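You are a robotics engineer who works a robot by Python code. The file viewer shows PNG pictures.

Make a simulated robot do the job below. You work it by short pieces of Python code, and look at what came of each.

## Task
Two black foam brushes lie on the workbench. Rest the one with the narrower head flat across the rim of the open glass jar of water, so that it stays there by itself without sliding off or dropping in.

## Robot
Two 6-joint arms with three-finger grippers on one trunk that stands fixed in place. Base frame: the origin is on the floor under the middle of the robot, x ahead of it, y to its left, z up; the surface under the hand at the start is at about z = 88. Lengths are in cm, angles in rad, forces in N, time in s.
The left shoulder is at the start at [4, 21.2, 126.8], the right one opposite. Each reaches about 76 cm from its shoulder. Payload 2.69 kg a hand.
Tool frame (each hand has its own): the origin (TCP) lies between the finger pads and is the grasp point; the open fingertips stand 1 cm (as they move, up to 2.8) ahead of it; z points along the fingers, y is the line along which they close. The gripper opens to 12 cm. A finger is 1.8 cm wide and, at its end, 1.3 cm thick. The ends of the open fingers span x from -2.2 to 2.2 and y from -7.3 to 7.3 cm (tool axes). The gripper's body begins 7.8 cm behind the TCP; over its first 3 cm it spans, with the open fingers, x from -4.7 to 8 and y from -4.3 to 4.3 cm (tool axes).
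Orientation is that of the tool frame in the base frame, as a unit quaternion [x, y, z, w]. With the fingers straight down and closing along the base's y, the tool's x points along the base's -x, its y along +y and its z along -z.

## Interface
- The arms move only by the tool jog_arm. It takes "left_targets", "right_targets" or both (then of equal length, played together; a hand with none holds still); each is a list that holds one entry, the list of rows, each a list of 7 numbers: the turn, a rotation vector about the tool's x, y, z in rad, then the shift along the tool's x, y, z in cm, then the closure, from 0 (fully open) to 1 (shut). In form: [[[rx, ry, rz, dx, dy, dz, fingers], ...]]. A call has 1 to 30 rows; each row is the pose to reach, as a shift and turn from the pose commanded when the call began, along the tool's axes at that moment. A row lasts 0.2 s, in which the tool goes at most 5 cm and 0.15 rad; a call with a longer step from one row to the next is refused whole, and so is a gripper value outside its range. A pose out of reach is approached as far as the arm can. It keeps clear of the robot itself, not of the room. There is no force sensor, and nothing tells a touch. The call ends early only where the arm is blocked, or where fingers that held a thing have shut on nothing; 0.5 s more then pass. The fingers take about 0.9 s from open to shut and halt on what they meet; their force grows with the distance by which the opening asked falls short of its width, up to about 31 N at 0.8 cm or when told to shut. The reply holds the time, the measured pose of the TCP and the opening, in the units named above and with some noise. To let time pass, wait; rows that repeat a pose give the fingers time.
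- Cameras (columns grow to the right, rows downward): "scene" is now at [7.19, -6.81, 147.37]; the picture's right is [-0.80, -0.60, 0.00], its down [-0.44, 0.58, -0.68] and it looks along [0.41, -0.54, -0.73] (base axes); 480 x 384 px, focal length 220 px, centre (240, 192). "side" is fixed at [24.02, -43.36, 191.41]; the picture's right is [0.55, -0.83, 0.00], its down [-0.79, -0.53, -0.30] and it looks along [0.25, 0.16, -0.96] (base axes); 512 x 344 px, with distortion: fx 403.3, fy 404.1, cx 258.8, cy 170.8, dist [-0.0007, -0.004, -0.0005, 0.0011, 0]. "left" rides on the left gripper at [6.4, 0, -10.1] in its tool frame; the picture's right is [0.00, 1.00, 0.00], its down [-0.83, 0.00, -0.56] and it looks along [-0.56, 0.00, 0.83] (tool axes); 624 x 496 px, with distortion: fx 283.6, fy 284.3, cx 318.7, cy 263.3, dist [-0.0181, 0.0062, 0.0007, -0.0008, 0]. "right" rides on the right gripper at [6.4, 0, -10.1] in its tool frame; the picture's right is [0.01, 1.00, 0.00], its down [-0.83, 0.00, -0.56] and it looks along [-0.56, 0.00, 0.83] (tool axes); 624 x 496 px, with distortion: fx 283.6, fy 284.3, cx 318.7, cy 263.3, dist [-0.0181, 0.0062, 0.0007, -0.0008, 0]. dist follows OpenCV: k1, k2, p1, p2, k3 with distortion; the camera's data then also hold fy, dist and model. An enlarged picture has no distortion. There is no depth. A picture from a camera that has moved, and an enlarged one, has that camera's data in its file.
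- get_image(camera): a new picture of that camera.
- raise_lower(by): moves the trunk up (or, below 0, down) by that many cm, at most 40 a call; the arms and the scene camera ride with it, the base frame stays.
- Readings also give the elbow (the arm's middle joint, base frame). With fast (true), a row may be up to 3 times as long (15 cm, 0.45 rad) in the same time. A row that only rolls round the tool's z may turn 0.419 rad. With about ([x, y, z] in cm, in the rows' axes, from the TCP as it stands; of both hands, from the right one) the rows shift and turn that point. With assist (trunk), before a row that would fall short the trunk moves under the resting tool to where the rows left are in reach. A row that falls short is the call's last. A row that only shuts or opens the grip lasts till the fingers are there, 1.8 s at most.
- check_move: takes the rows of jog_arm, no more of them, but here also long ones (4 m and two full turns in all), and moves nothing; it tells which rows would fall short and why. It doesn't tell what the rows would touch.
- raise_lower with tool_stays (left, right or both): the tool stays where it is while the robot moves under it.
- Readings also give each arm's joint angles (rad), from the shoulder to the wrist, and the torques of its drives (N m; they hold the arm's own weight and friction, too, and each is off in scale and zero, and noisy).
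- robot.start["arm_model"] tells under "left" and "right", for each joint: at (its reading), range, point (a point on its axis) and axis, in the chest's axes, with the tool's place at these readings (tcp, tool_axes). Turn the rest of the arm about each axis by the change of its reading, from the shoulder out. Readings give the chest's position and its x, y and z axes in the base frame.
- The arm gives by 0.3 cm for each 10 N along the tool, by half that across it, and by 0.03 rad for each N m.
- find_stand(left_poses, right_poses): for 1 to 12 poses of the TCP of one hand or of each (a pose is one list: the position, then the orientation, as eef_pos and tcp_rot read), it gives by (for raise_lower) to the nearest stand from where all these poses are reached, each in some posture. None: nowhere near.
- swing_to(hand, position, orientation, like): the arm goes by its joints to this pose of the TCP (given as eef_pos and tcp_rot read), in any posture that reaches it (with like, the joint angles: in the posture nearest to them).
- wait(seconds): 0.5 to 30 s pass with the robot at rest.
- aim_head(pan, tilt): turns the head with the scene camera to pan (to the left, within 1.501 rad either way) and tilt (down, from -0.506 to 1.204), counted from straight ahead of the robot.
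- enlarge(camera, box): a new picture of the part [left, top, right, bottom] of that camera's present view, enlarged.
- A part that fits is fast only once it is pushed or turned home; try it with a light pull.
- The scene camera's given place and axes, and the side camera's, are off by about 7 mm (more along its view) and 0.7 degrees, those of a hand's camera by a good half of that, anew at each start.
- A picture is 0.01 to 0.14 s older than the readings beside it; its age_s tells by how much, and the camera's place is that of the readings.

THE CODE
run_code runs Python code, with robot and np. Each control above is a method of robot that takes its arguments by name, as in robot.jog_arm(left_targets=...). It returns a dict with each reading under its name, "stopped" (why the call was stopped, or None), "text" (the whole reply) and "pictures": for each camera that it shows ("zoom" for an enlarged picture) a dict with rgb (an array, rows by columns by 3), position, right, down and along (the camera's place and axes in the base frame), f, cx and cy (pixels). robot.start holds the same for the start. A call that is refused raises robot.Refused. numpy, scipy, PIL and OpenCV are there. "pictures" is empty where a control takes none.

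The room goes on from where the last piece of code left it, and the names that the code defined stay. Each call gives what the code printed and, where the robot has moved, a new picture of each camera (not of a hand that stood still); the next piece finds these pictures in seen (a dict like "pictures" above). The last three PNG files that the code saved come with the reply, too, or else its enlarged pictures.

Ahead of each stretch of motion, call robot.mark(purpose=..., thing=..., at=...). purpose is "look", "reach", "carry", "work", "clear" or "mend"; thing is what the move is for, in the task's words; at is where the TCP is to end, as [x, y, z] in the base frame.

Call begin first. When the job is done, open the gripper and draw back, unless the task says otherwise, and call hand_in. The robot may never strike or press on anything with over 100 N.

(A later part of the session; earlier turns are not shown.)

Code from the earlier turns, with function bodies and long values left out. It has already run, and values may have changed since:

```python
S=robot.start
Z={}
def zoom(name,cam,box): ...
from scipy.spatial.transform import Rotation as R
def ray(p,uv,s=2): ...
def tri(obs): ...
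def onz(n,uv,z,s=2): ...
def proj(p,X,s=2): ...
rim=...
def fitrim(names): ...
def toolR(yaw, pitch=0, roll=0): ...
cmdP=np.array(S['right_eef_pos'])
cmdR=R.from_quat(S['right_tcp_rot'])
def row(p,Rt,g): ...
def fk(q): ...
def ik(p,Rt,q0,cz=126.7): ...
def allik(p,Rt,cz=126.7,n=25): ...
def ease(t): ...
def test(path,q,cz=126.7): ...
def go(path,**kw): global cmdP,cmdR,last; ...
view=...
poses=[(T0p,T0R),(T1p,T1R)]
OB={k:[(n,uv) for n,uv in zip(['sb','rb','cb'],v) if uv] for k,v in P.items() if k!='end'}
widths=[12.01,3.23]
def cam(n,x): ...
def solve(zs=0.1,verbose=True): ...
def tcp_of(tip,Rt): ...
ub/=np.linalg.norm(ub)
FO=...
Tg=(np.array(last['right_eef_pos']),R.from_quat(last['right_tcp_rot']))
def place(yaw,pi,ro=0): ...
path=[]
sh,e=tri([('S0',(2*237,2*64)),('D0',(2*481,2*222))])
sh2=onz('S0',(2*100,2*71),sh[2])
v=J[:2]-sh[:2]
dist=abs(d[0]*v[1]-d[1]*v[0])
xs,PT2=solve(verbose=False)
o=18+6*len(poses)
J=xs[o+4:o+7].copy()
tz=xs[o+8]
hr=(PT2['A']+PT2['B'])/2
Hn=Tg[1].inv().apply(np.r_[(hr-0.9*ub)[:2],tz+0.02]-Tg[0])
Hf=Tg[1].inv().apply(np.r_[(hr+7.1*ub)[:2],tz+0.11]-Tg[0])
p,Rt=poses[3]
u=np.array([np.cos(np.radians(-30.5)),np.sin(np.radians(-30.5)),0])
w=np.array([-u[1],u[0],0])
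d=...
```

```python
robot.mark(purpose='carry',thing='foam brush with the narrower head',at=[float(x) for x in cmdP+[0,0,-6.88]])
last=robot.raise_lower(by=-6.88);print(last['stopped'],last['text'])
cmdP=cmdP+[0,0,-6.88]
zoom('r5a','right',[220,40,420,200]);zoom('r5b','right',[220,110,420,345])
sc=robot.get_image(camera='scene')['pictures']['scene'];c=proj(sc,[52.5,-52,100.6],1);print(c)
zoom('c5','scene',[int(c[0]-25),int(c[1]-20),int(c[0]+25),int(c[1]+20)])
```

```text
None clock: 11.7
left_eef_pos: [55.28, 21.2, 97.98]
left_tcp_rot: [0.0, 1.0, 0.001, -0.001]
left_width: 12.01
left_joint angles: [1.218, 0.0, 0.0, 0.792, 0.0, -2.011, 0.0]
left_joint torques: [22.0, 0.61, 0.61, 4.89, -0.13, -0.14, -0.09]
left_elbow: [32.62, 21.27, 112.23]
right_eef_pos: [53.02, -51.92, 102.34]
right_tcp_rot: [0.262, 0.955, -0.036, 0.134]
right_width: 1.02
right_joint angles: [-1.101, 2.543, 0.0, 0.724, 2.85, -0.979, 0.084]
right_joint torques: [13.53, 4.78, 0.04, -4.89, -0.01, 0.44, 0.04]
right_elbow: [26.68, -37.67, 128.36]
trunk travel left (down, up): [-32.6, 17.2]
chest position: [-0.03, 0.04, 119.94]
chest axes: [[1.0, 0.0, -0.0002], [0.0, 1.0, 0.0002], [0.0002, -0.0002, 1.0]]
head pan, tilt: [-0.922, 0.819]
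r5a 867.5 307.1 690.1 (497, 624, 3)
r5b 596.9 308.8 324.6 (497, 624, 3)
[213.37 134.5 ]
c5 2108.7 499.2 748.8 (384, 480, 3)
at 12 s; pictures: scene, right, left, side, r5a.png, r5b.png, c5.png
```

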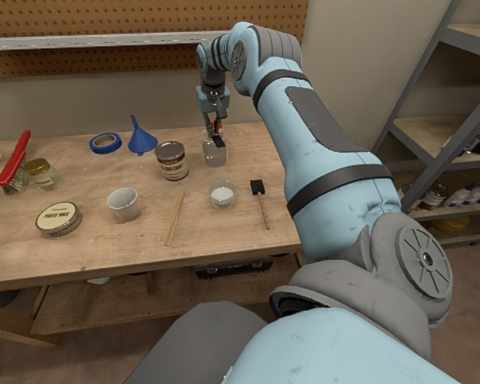

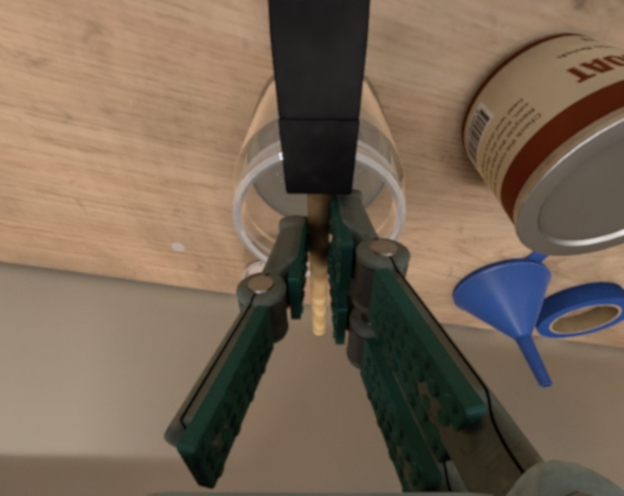

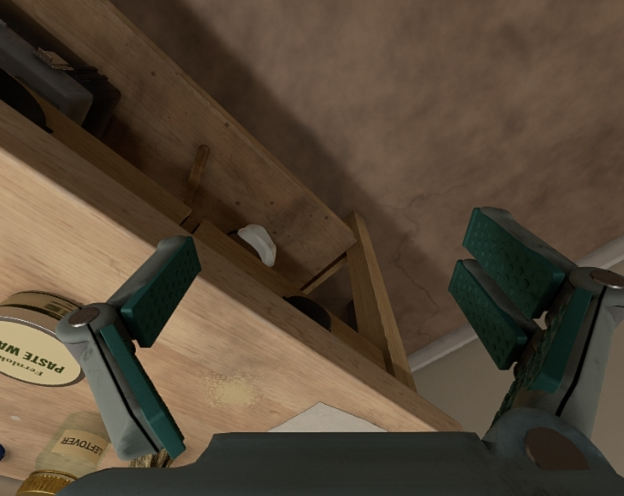

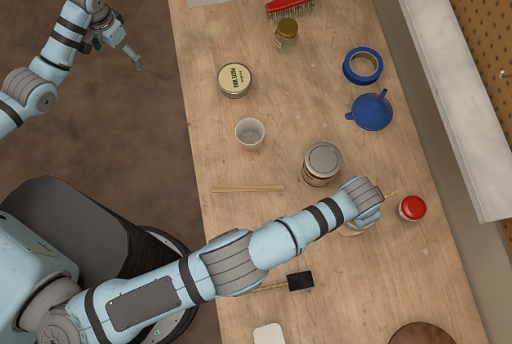

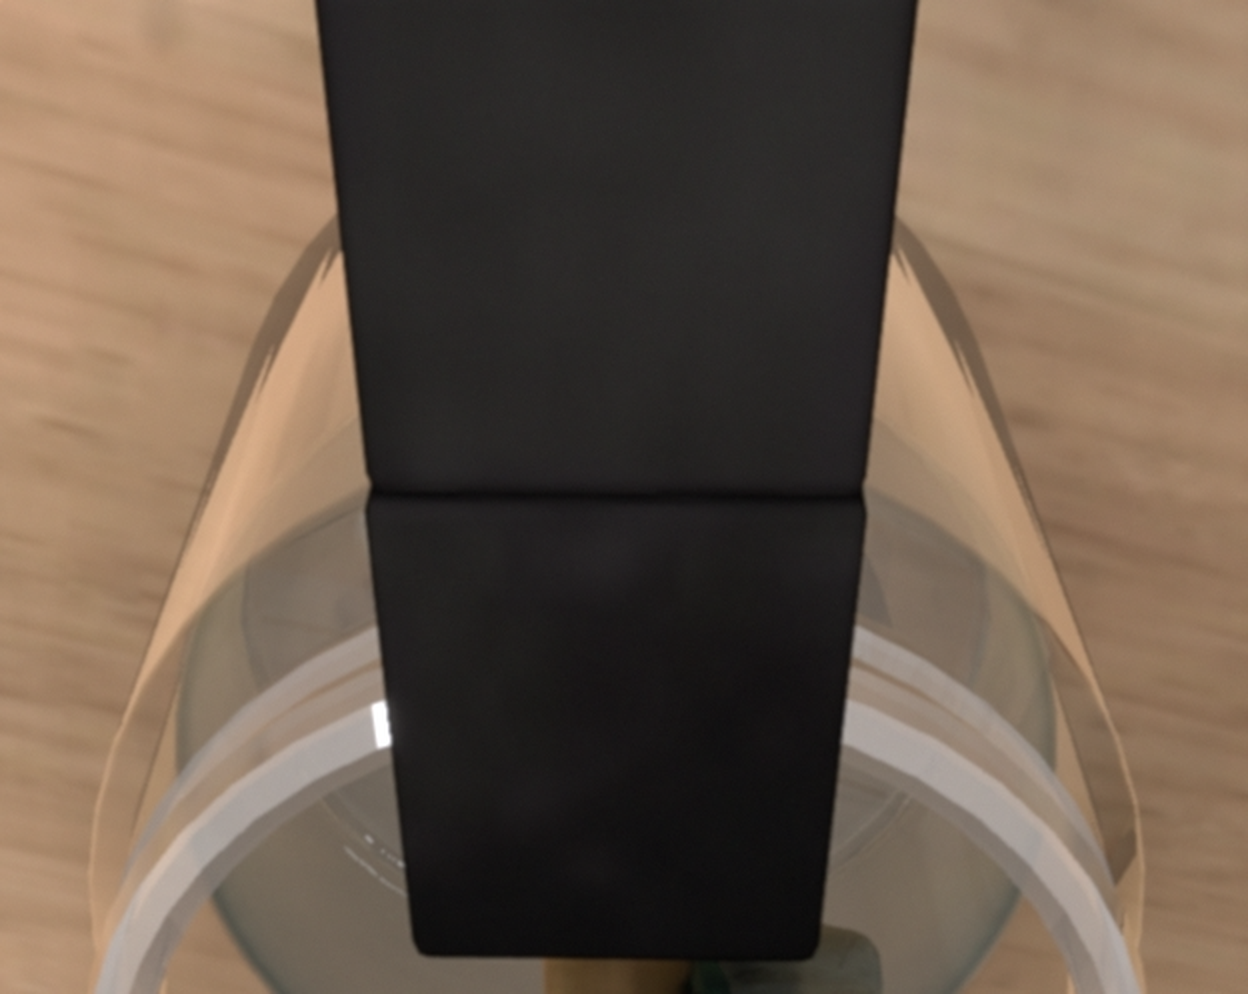

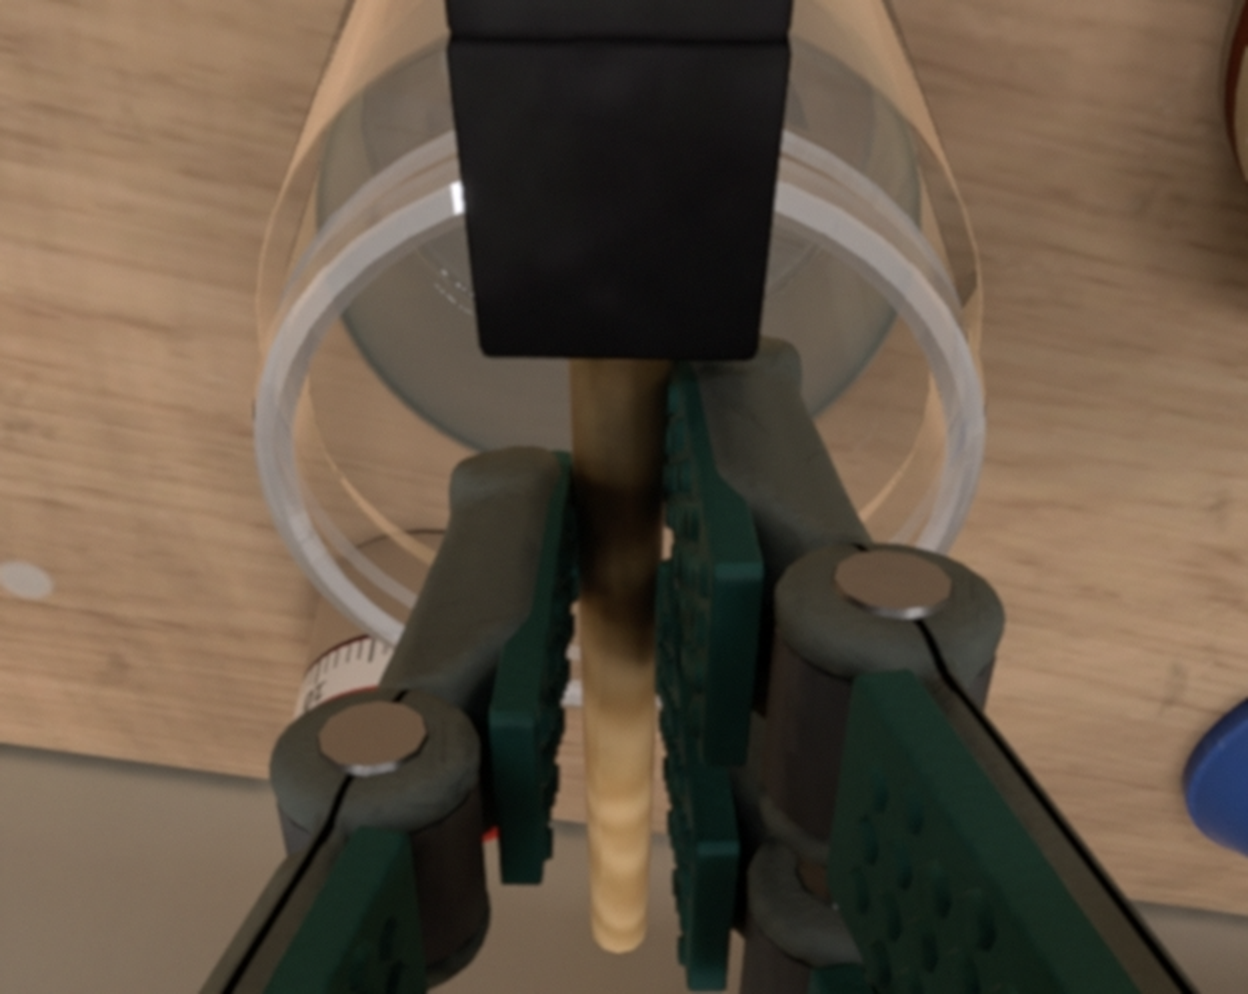

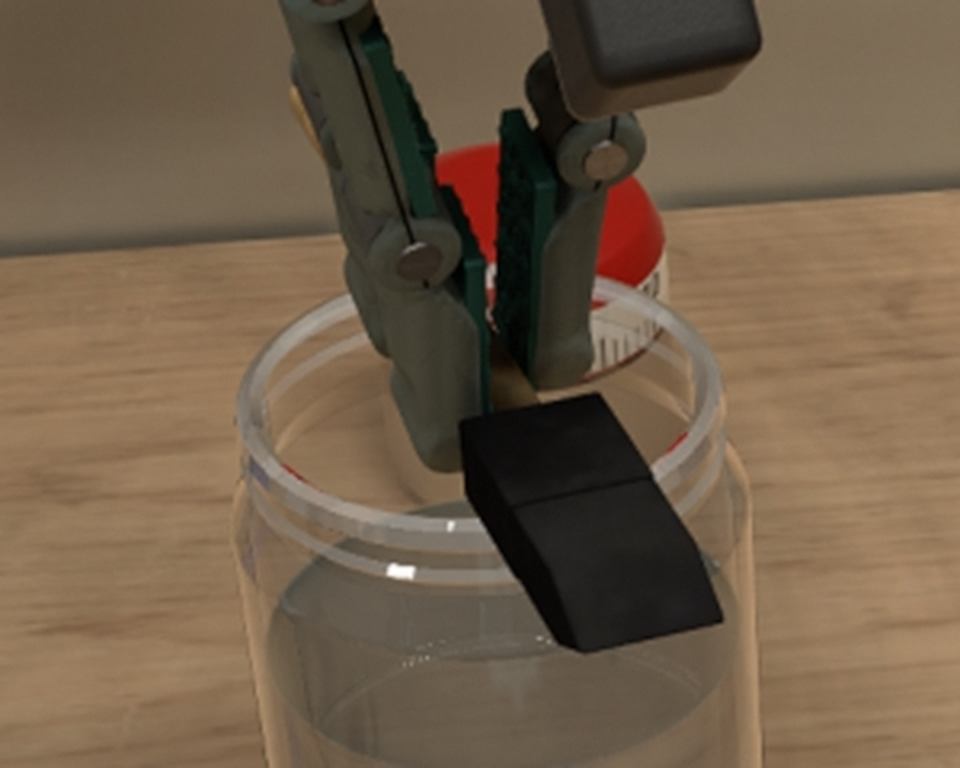

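```python
robot.mark(purpose='clear',thing='foam brush with the narrower head',at=[float(x) for x in cmdP])
go([(cmdP,cmdR,0.87),(cmdP,cmdR,0.77)])
zoom('r6b','right',[220,110,420,345]);zoom('c6','scene',[188,114,238,154])
```

```text
stopped None
clock: 12.6
left_eef_pos: [55.31, 21.19, 97.93]
left_tcp_rot: [0.0, 1.0, 0.001, -0.001]
left_width: 12.01
left_joint angles: [1.218, 0.0, 0.0, 0.789, 0.0, -2.007, 0.0]
left_joint torques: [22.13, -0.15, 0.88, 5.17, -0.15, -0.22, -0.14]
left_elbow: [32.62, 21.27, 112.23]
right_eef_pos: [52.97, -51.91, 102.3]
right_tcp_rot: [0.262, 0.955, -0.036, 0.134]
right_width: 2.8
right_joint angles: [-1.096, 2.543, 0.0, 0.733, 2.845, -0.974, 0.087]
right_joint torques: [13.64, 5.22, -0.02, -5.2, 0.0, 0.41, 0.0]
right_elbow: [26.8, -37.6, 128.41]
right joints allow a turn about the tool's z of: [2.793, -2.967]
trunk travel left (down, up): [-32.6, 17.2]
chest position: [-0.03, 0.04, 119.95]
chest axes: [[1.0, 0.0, -0.0003], [0.0, 1.0, 0.0002], [0.0003, -0.0002, 1.0]]
head pan, tilt: [-0.922, 0.819]
cmd [ 52.86 -51.81 102.35] err [ 0.11 -0.1  -0.05] [ 0.1  -0.   -0.17]
r6b 596.9 308.8 324.6 (497, 624, 3)
c6 2108.7 499.2 748.8 (384, 480, 3)
at 13 s; pictures: scene, right, side, r6b.png, c6.png
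```

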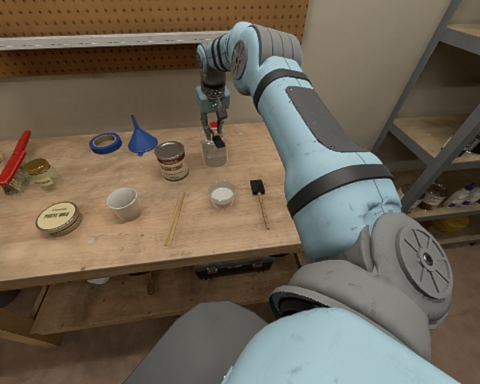

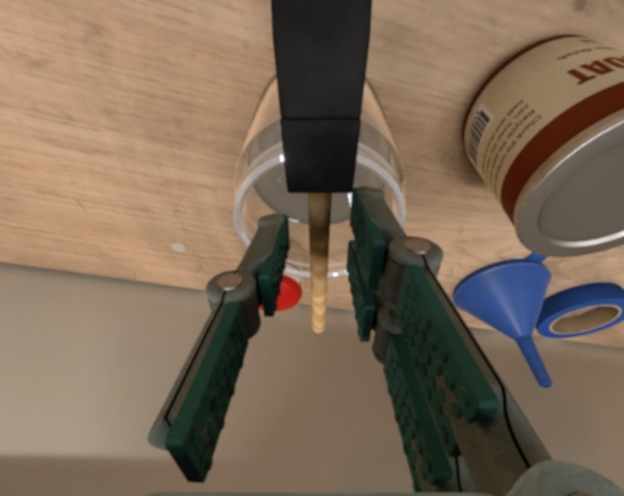

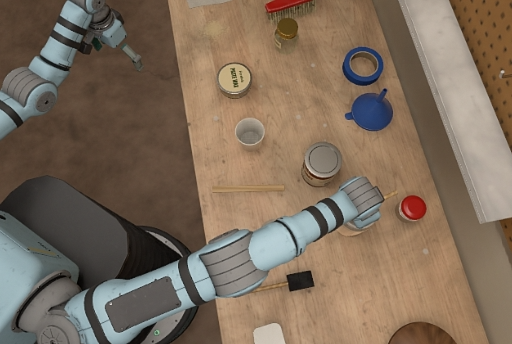

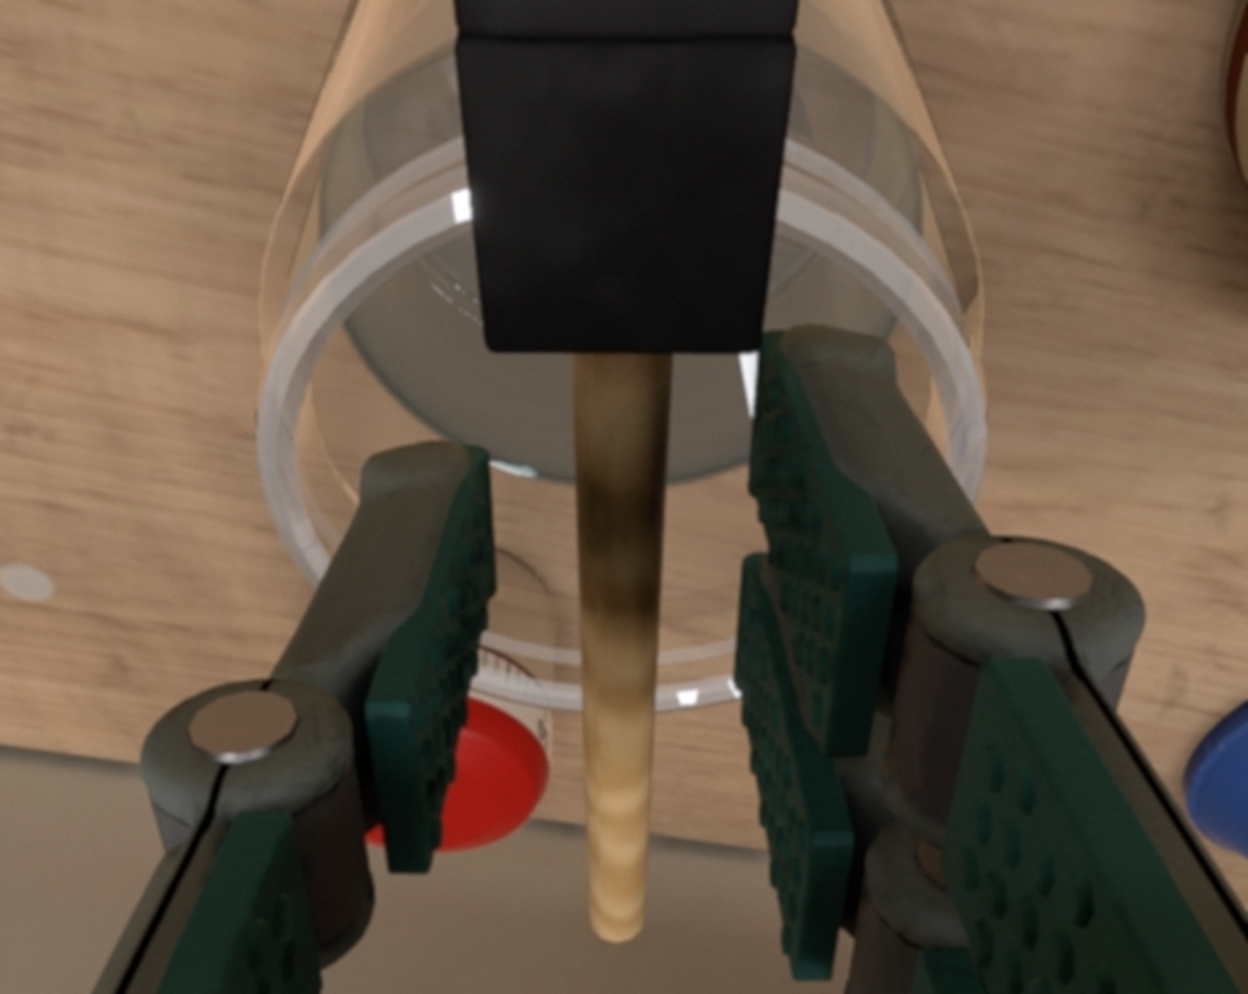

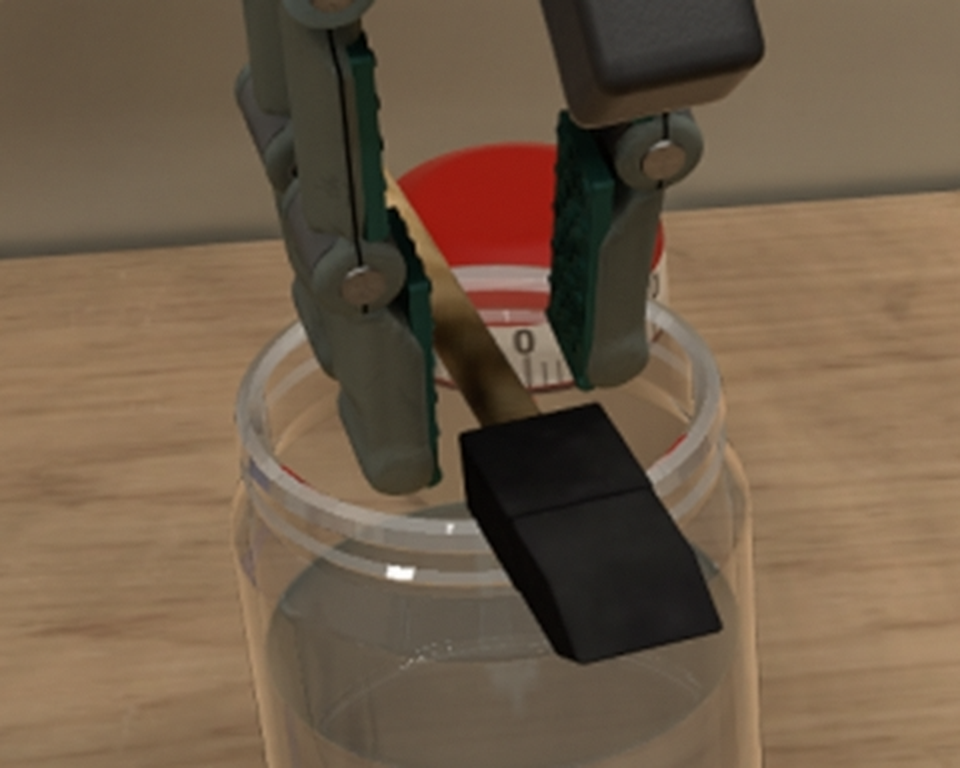

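```python
p0=cmdP.copy();c1=p0+cmdR.apply([-1.0,0.4,-9]);p3=np.array([41,-48,116.]);c2=p3+[5,-2,-2]
path=[];N=11
for i in range(1,N+1):
    s=ease(i/N);p=(1-s)**3*p0+3*s*(1-s)**2*c1+3*s*s*(1-s)*c2+s**3*p3
    path.append((p,toolR(-30.5,16),0.77*(1-np.clip((i-3)/6,0,1))))
test(path,np.array(last['right_joint angles']),119.95)
if 'every row' in robot.check_move(right_targets=[[[float(x) for x in row(*w)] for w in path]])['text']:
    robot.mark(purpose='clear',thing='foam brush with the narrower head',at=[float(x) for x in p3])
    go(path)
    zoom('c7','scene',[183,105,243,170]);zoom('s7','side',[315,175,415,245]);zoom('r7','right',[210,130,370,300])
```

```text
[ 52.78 -51.73 102.97] 0.6 [-1.08  2.54  0.    0.74  2.83 -0.98  0.09] 0.0
[ 52.47 -51.52 104.55] 1.6 [-1.03  2.54  0.    0.77  2.8  -1.    0.11] 0.0
[ 51.82 -51.23 106.65] 2.2 [-0.95  2.54  0.    0.82  2.75 -1.02  0.14] 0.0
[ 50.75 -50.87 108.87] 2.5 [-0.85  2.53  0.    0.9   2.69 -1.04  0.17] 0.0
[ 49.26 -50.46 110.89] 2.5 [-0.74  2.51  0.    1.01  2.61 -1.05  0.22] 0.0
[ 47.47 -50.   112.56] 2.5 [-0.62  2.49  0.    1.12  2.53 -1.06  0.28] 0.0
[ 45.57 -49.5  113.85] 2.4 [-0.51  2.46  0.    1.23  2.44 -1.07  0.35] 0.0
[ 43.78 -48.98 114.8 ] 2.1 [-0.41  2.43  0.    1.33  2.36 -1.09  0.41] 0.0
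[ 42.32 -48.49 115.46] 1.7 [-0.33  2.4   0.    1.41  2.31 -1.11  0.46] 0.0
[ 41.35 -48.14 115.86] 1.1 [-0.28  2.38  0.    1.46  2.27 -1.13  0.5 ] 0.0
[ 41. -48. 116.] 0.4 [-0.26  2.38  0.    1.48  2.26 -1.13  0.51] 0.0
every row is in reach
stopped None
clock: 15.2
left_eef_pos: [55.25, 21.16, 97.84]
left_tcp_rot: [0.0, 1.0, 0.001, -0.001]
left_width: 12.01
left_joint angles: [1.218, 0.0, 0.0, 0.787, 0.0, -2.007, 0.0]
left_joint torques: [22.0, -0.21, 0.77, 5.53, -0.13, -0.26, -0.1]
left_elbow: [32.62, 21.27, 112.23]
right_eef_pos: [41.08, -48.06, 115.86]
right_tcp_rot: [0.26, 0.955, -0.037, 0.136]
right_width: 11.99
right_joint angles: [-0.258, 2.375, 0.0, 1.478, 2.251, -1.131, 0.508]
right_joint torques: [8.26, 10.1, 0.06, -4.09, -0.02, 0.31, -0.09]
right_elbow: [11.93, -41.33, 139.96]
right joints allow a turn about the tool's z of: [2.443, -3.491]
trunk travel left (down, up): [-32.6, 17.2]
chest position: [-0.03, 0.04, 119.95]
chest axes: [[1.0, 0.0, -0.0002], [0.0, 1.0, 0.0002], [0.0002, -0.0002, 1.0]]
head pan, tilt: [-0.922, 0.819]
cmd [ 41. -48. 116.] err [ 0.08 -0.06 -0.14] [-0.1  -0.18  0.04]
c7 1297.7 399.5 514.0 (384, 480, 3)
s7 1994.5 -268.7 -20.7 (346, 512, 3)
r7 825.8 395.9 389.7 (497, 624, 3)
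at 15 s; pictures: scene, right, side, c7.png, s7.png, r7.png
```

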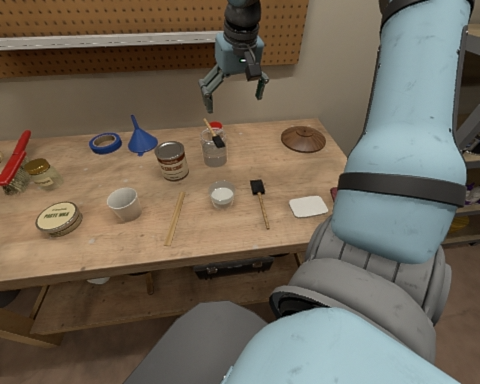

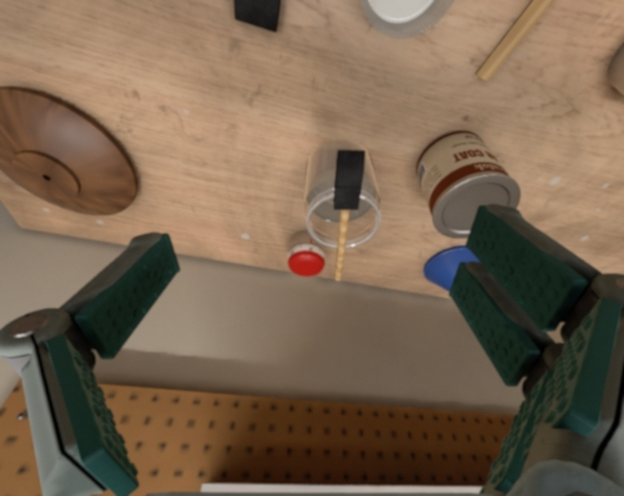

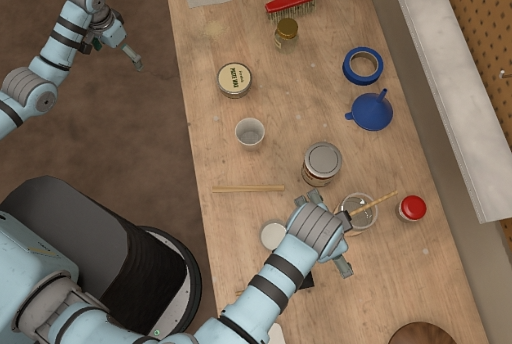

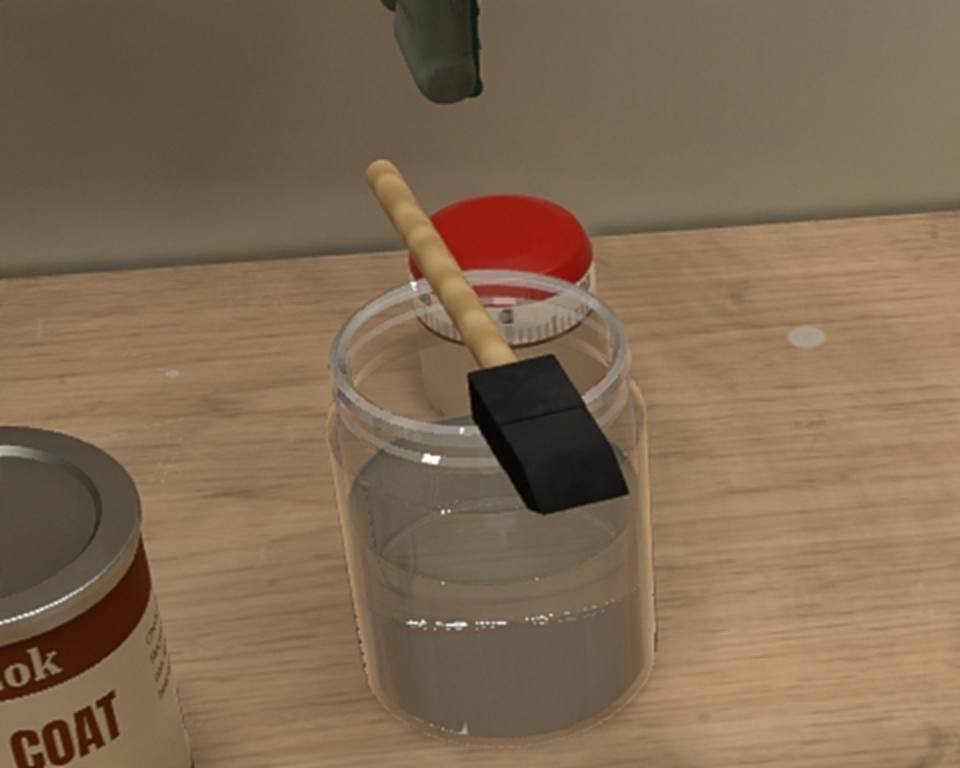

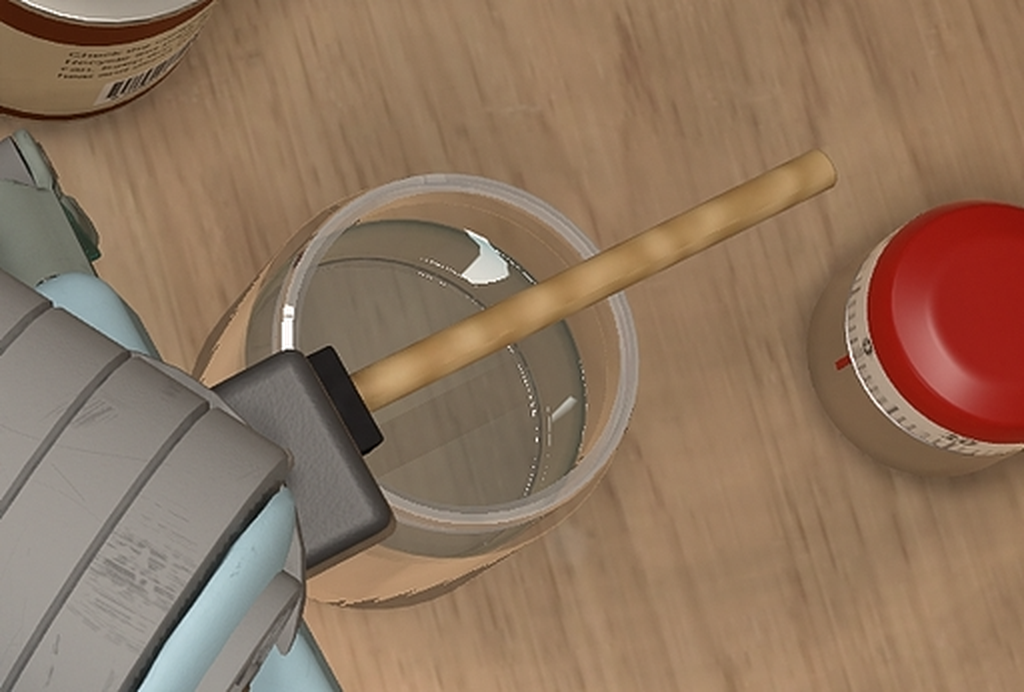

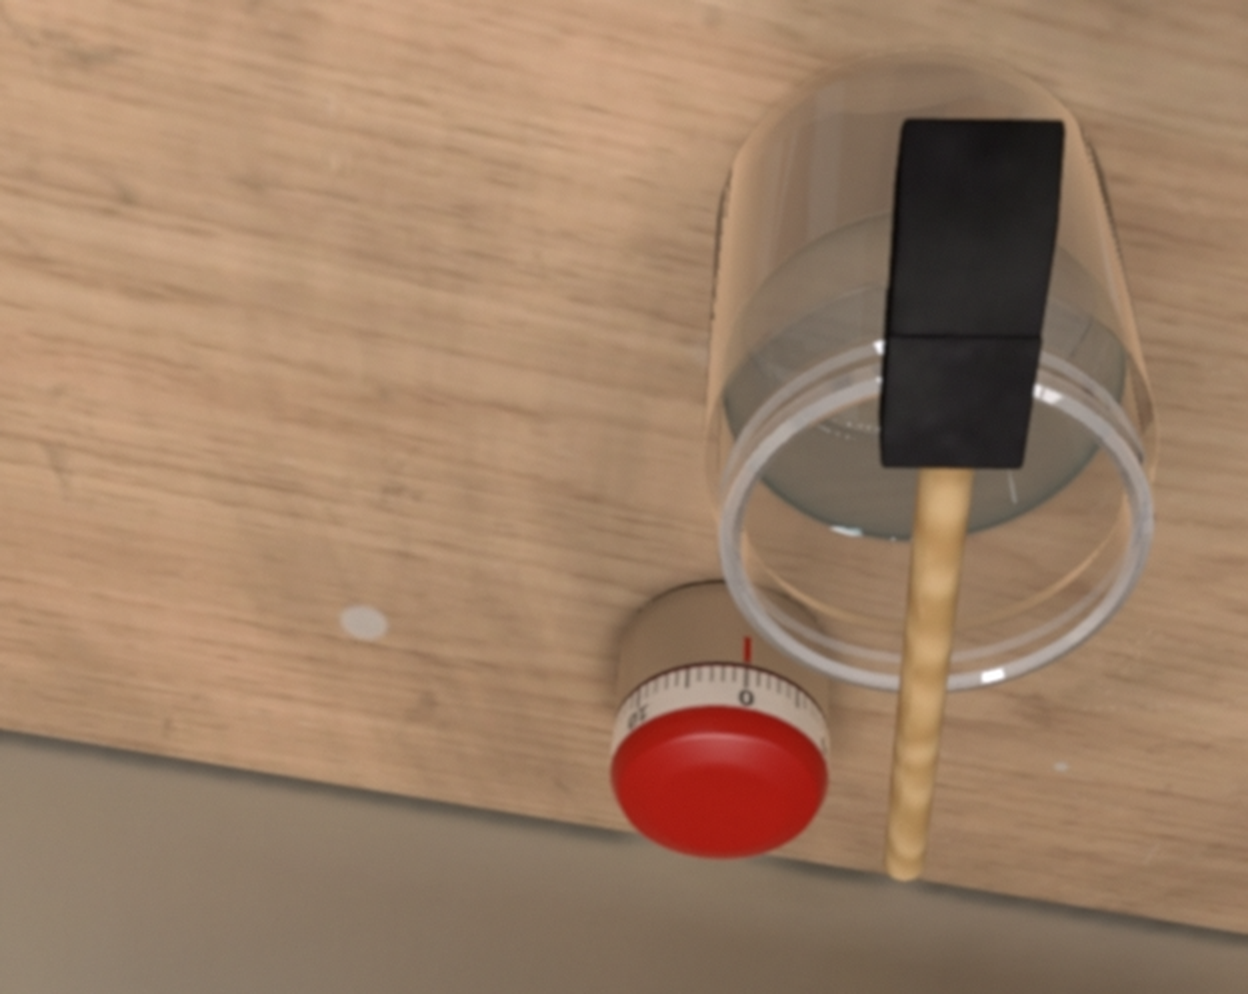

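Request:
hand_in()

```text
Handed in.
```

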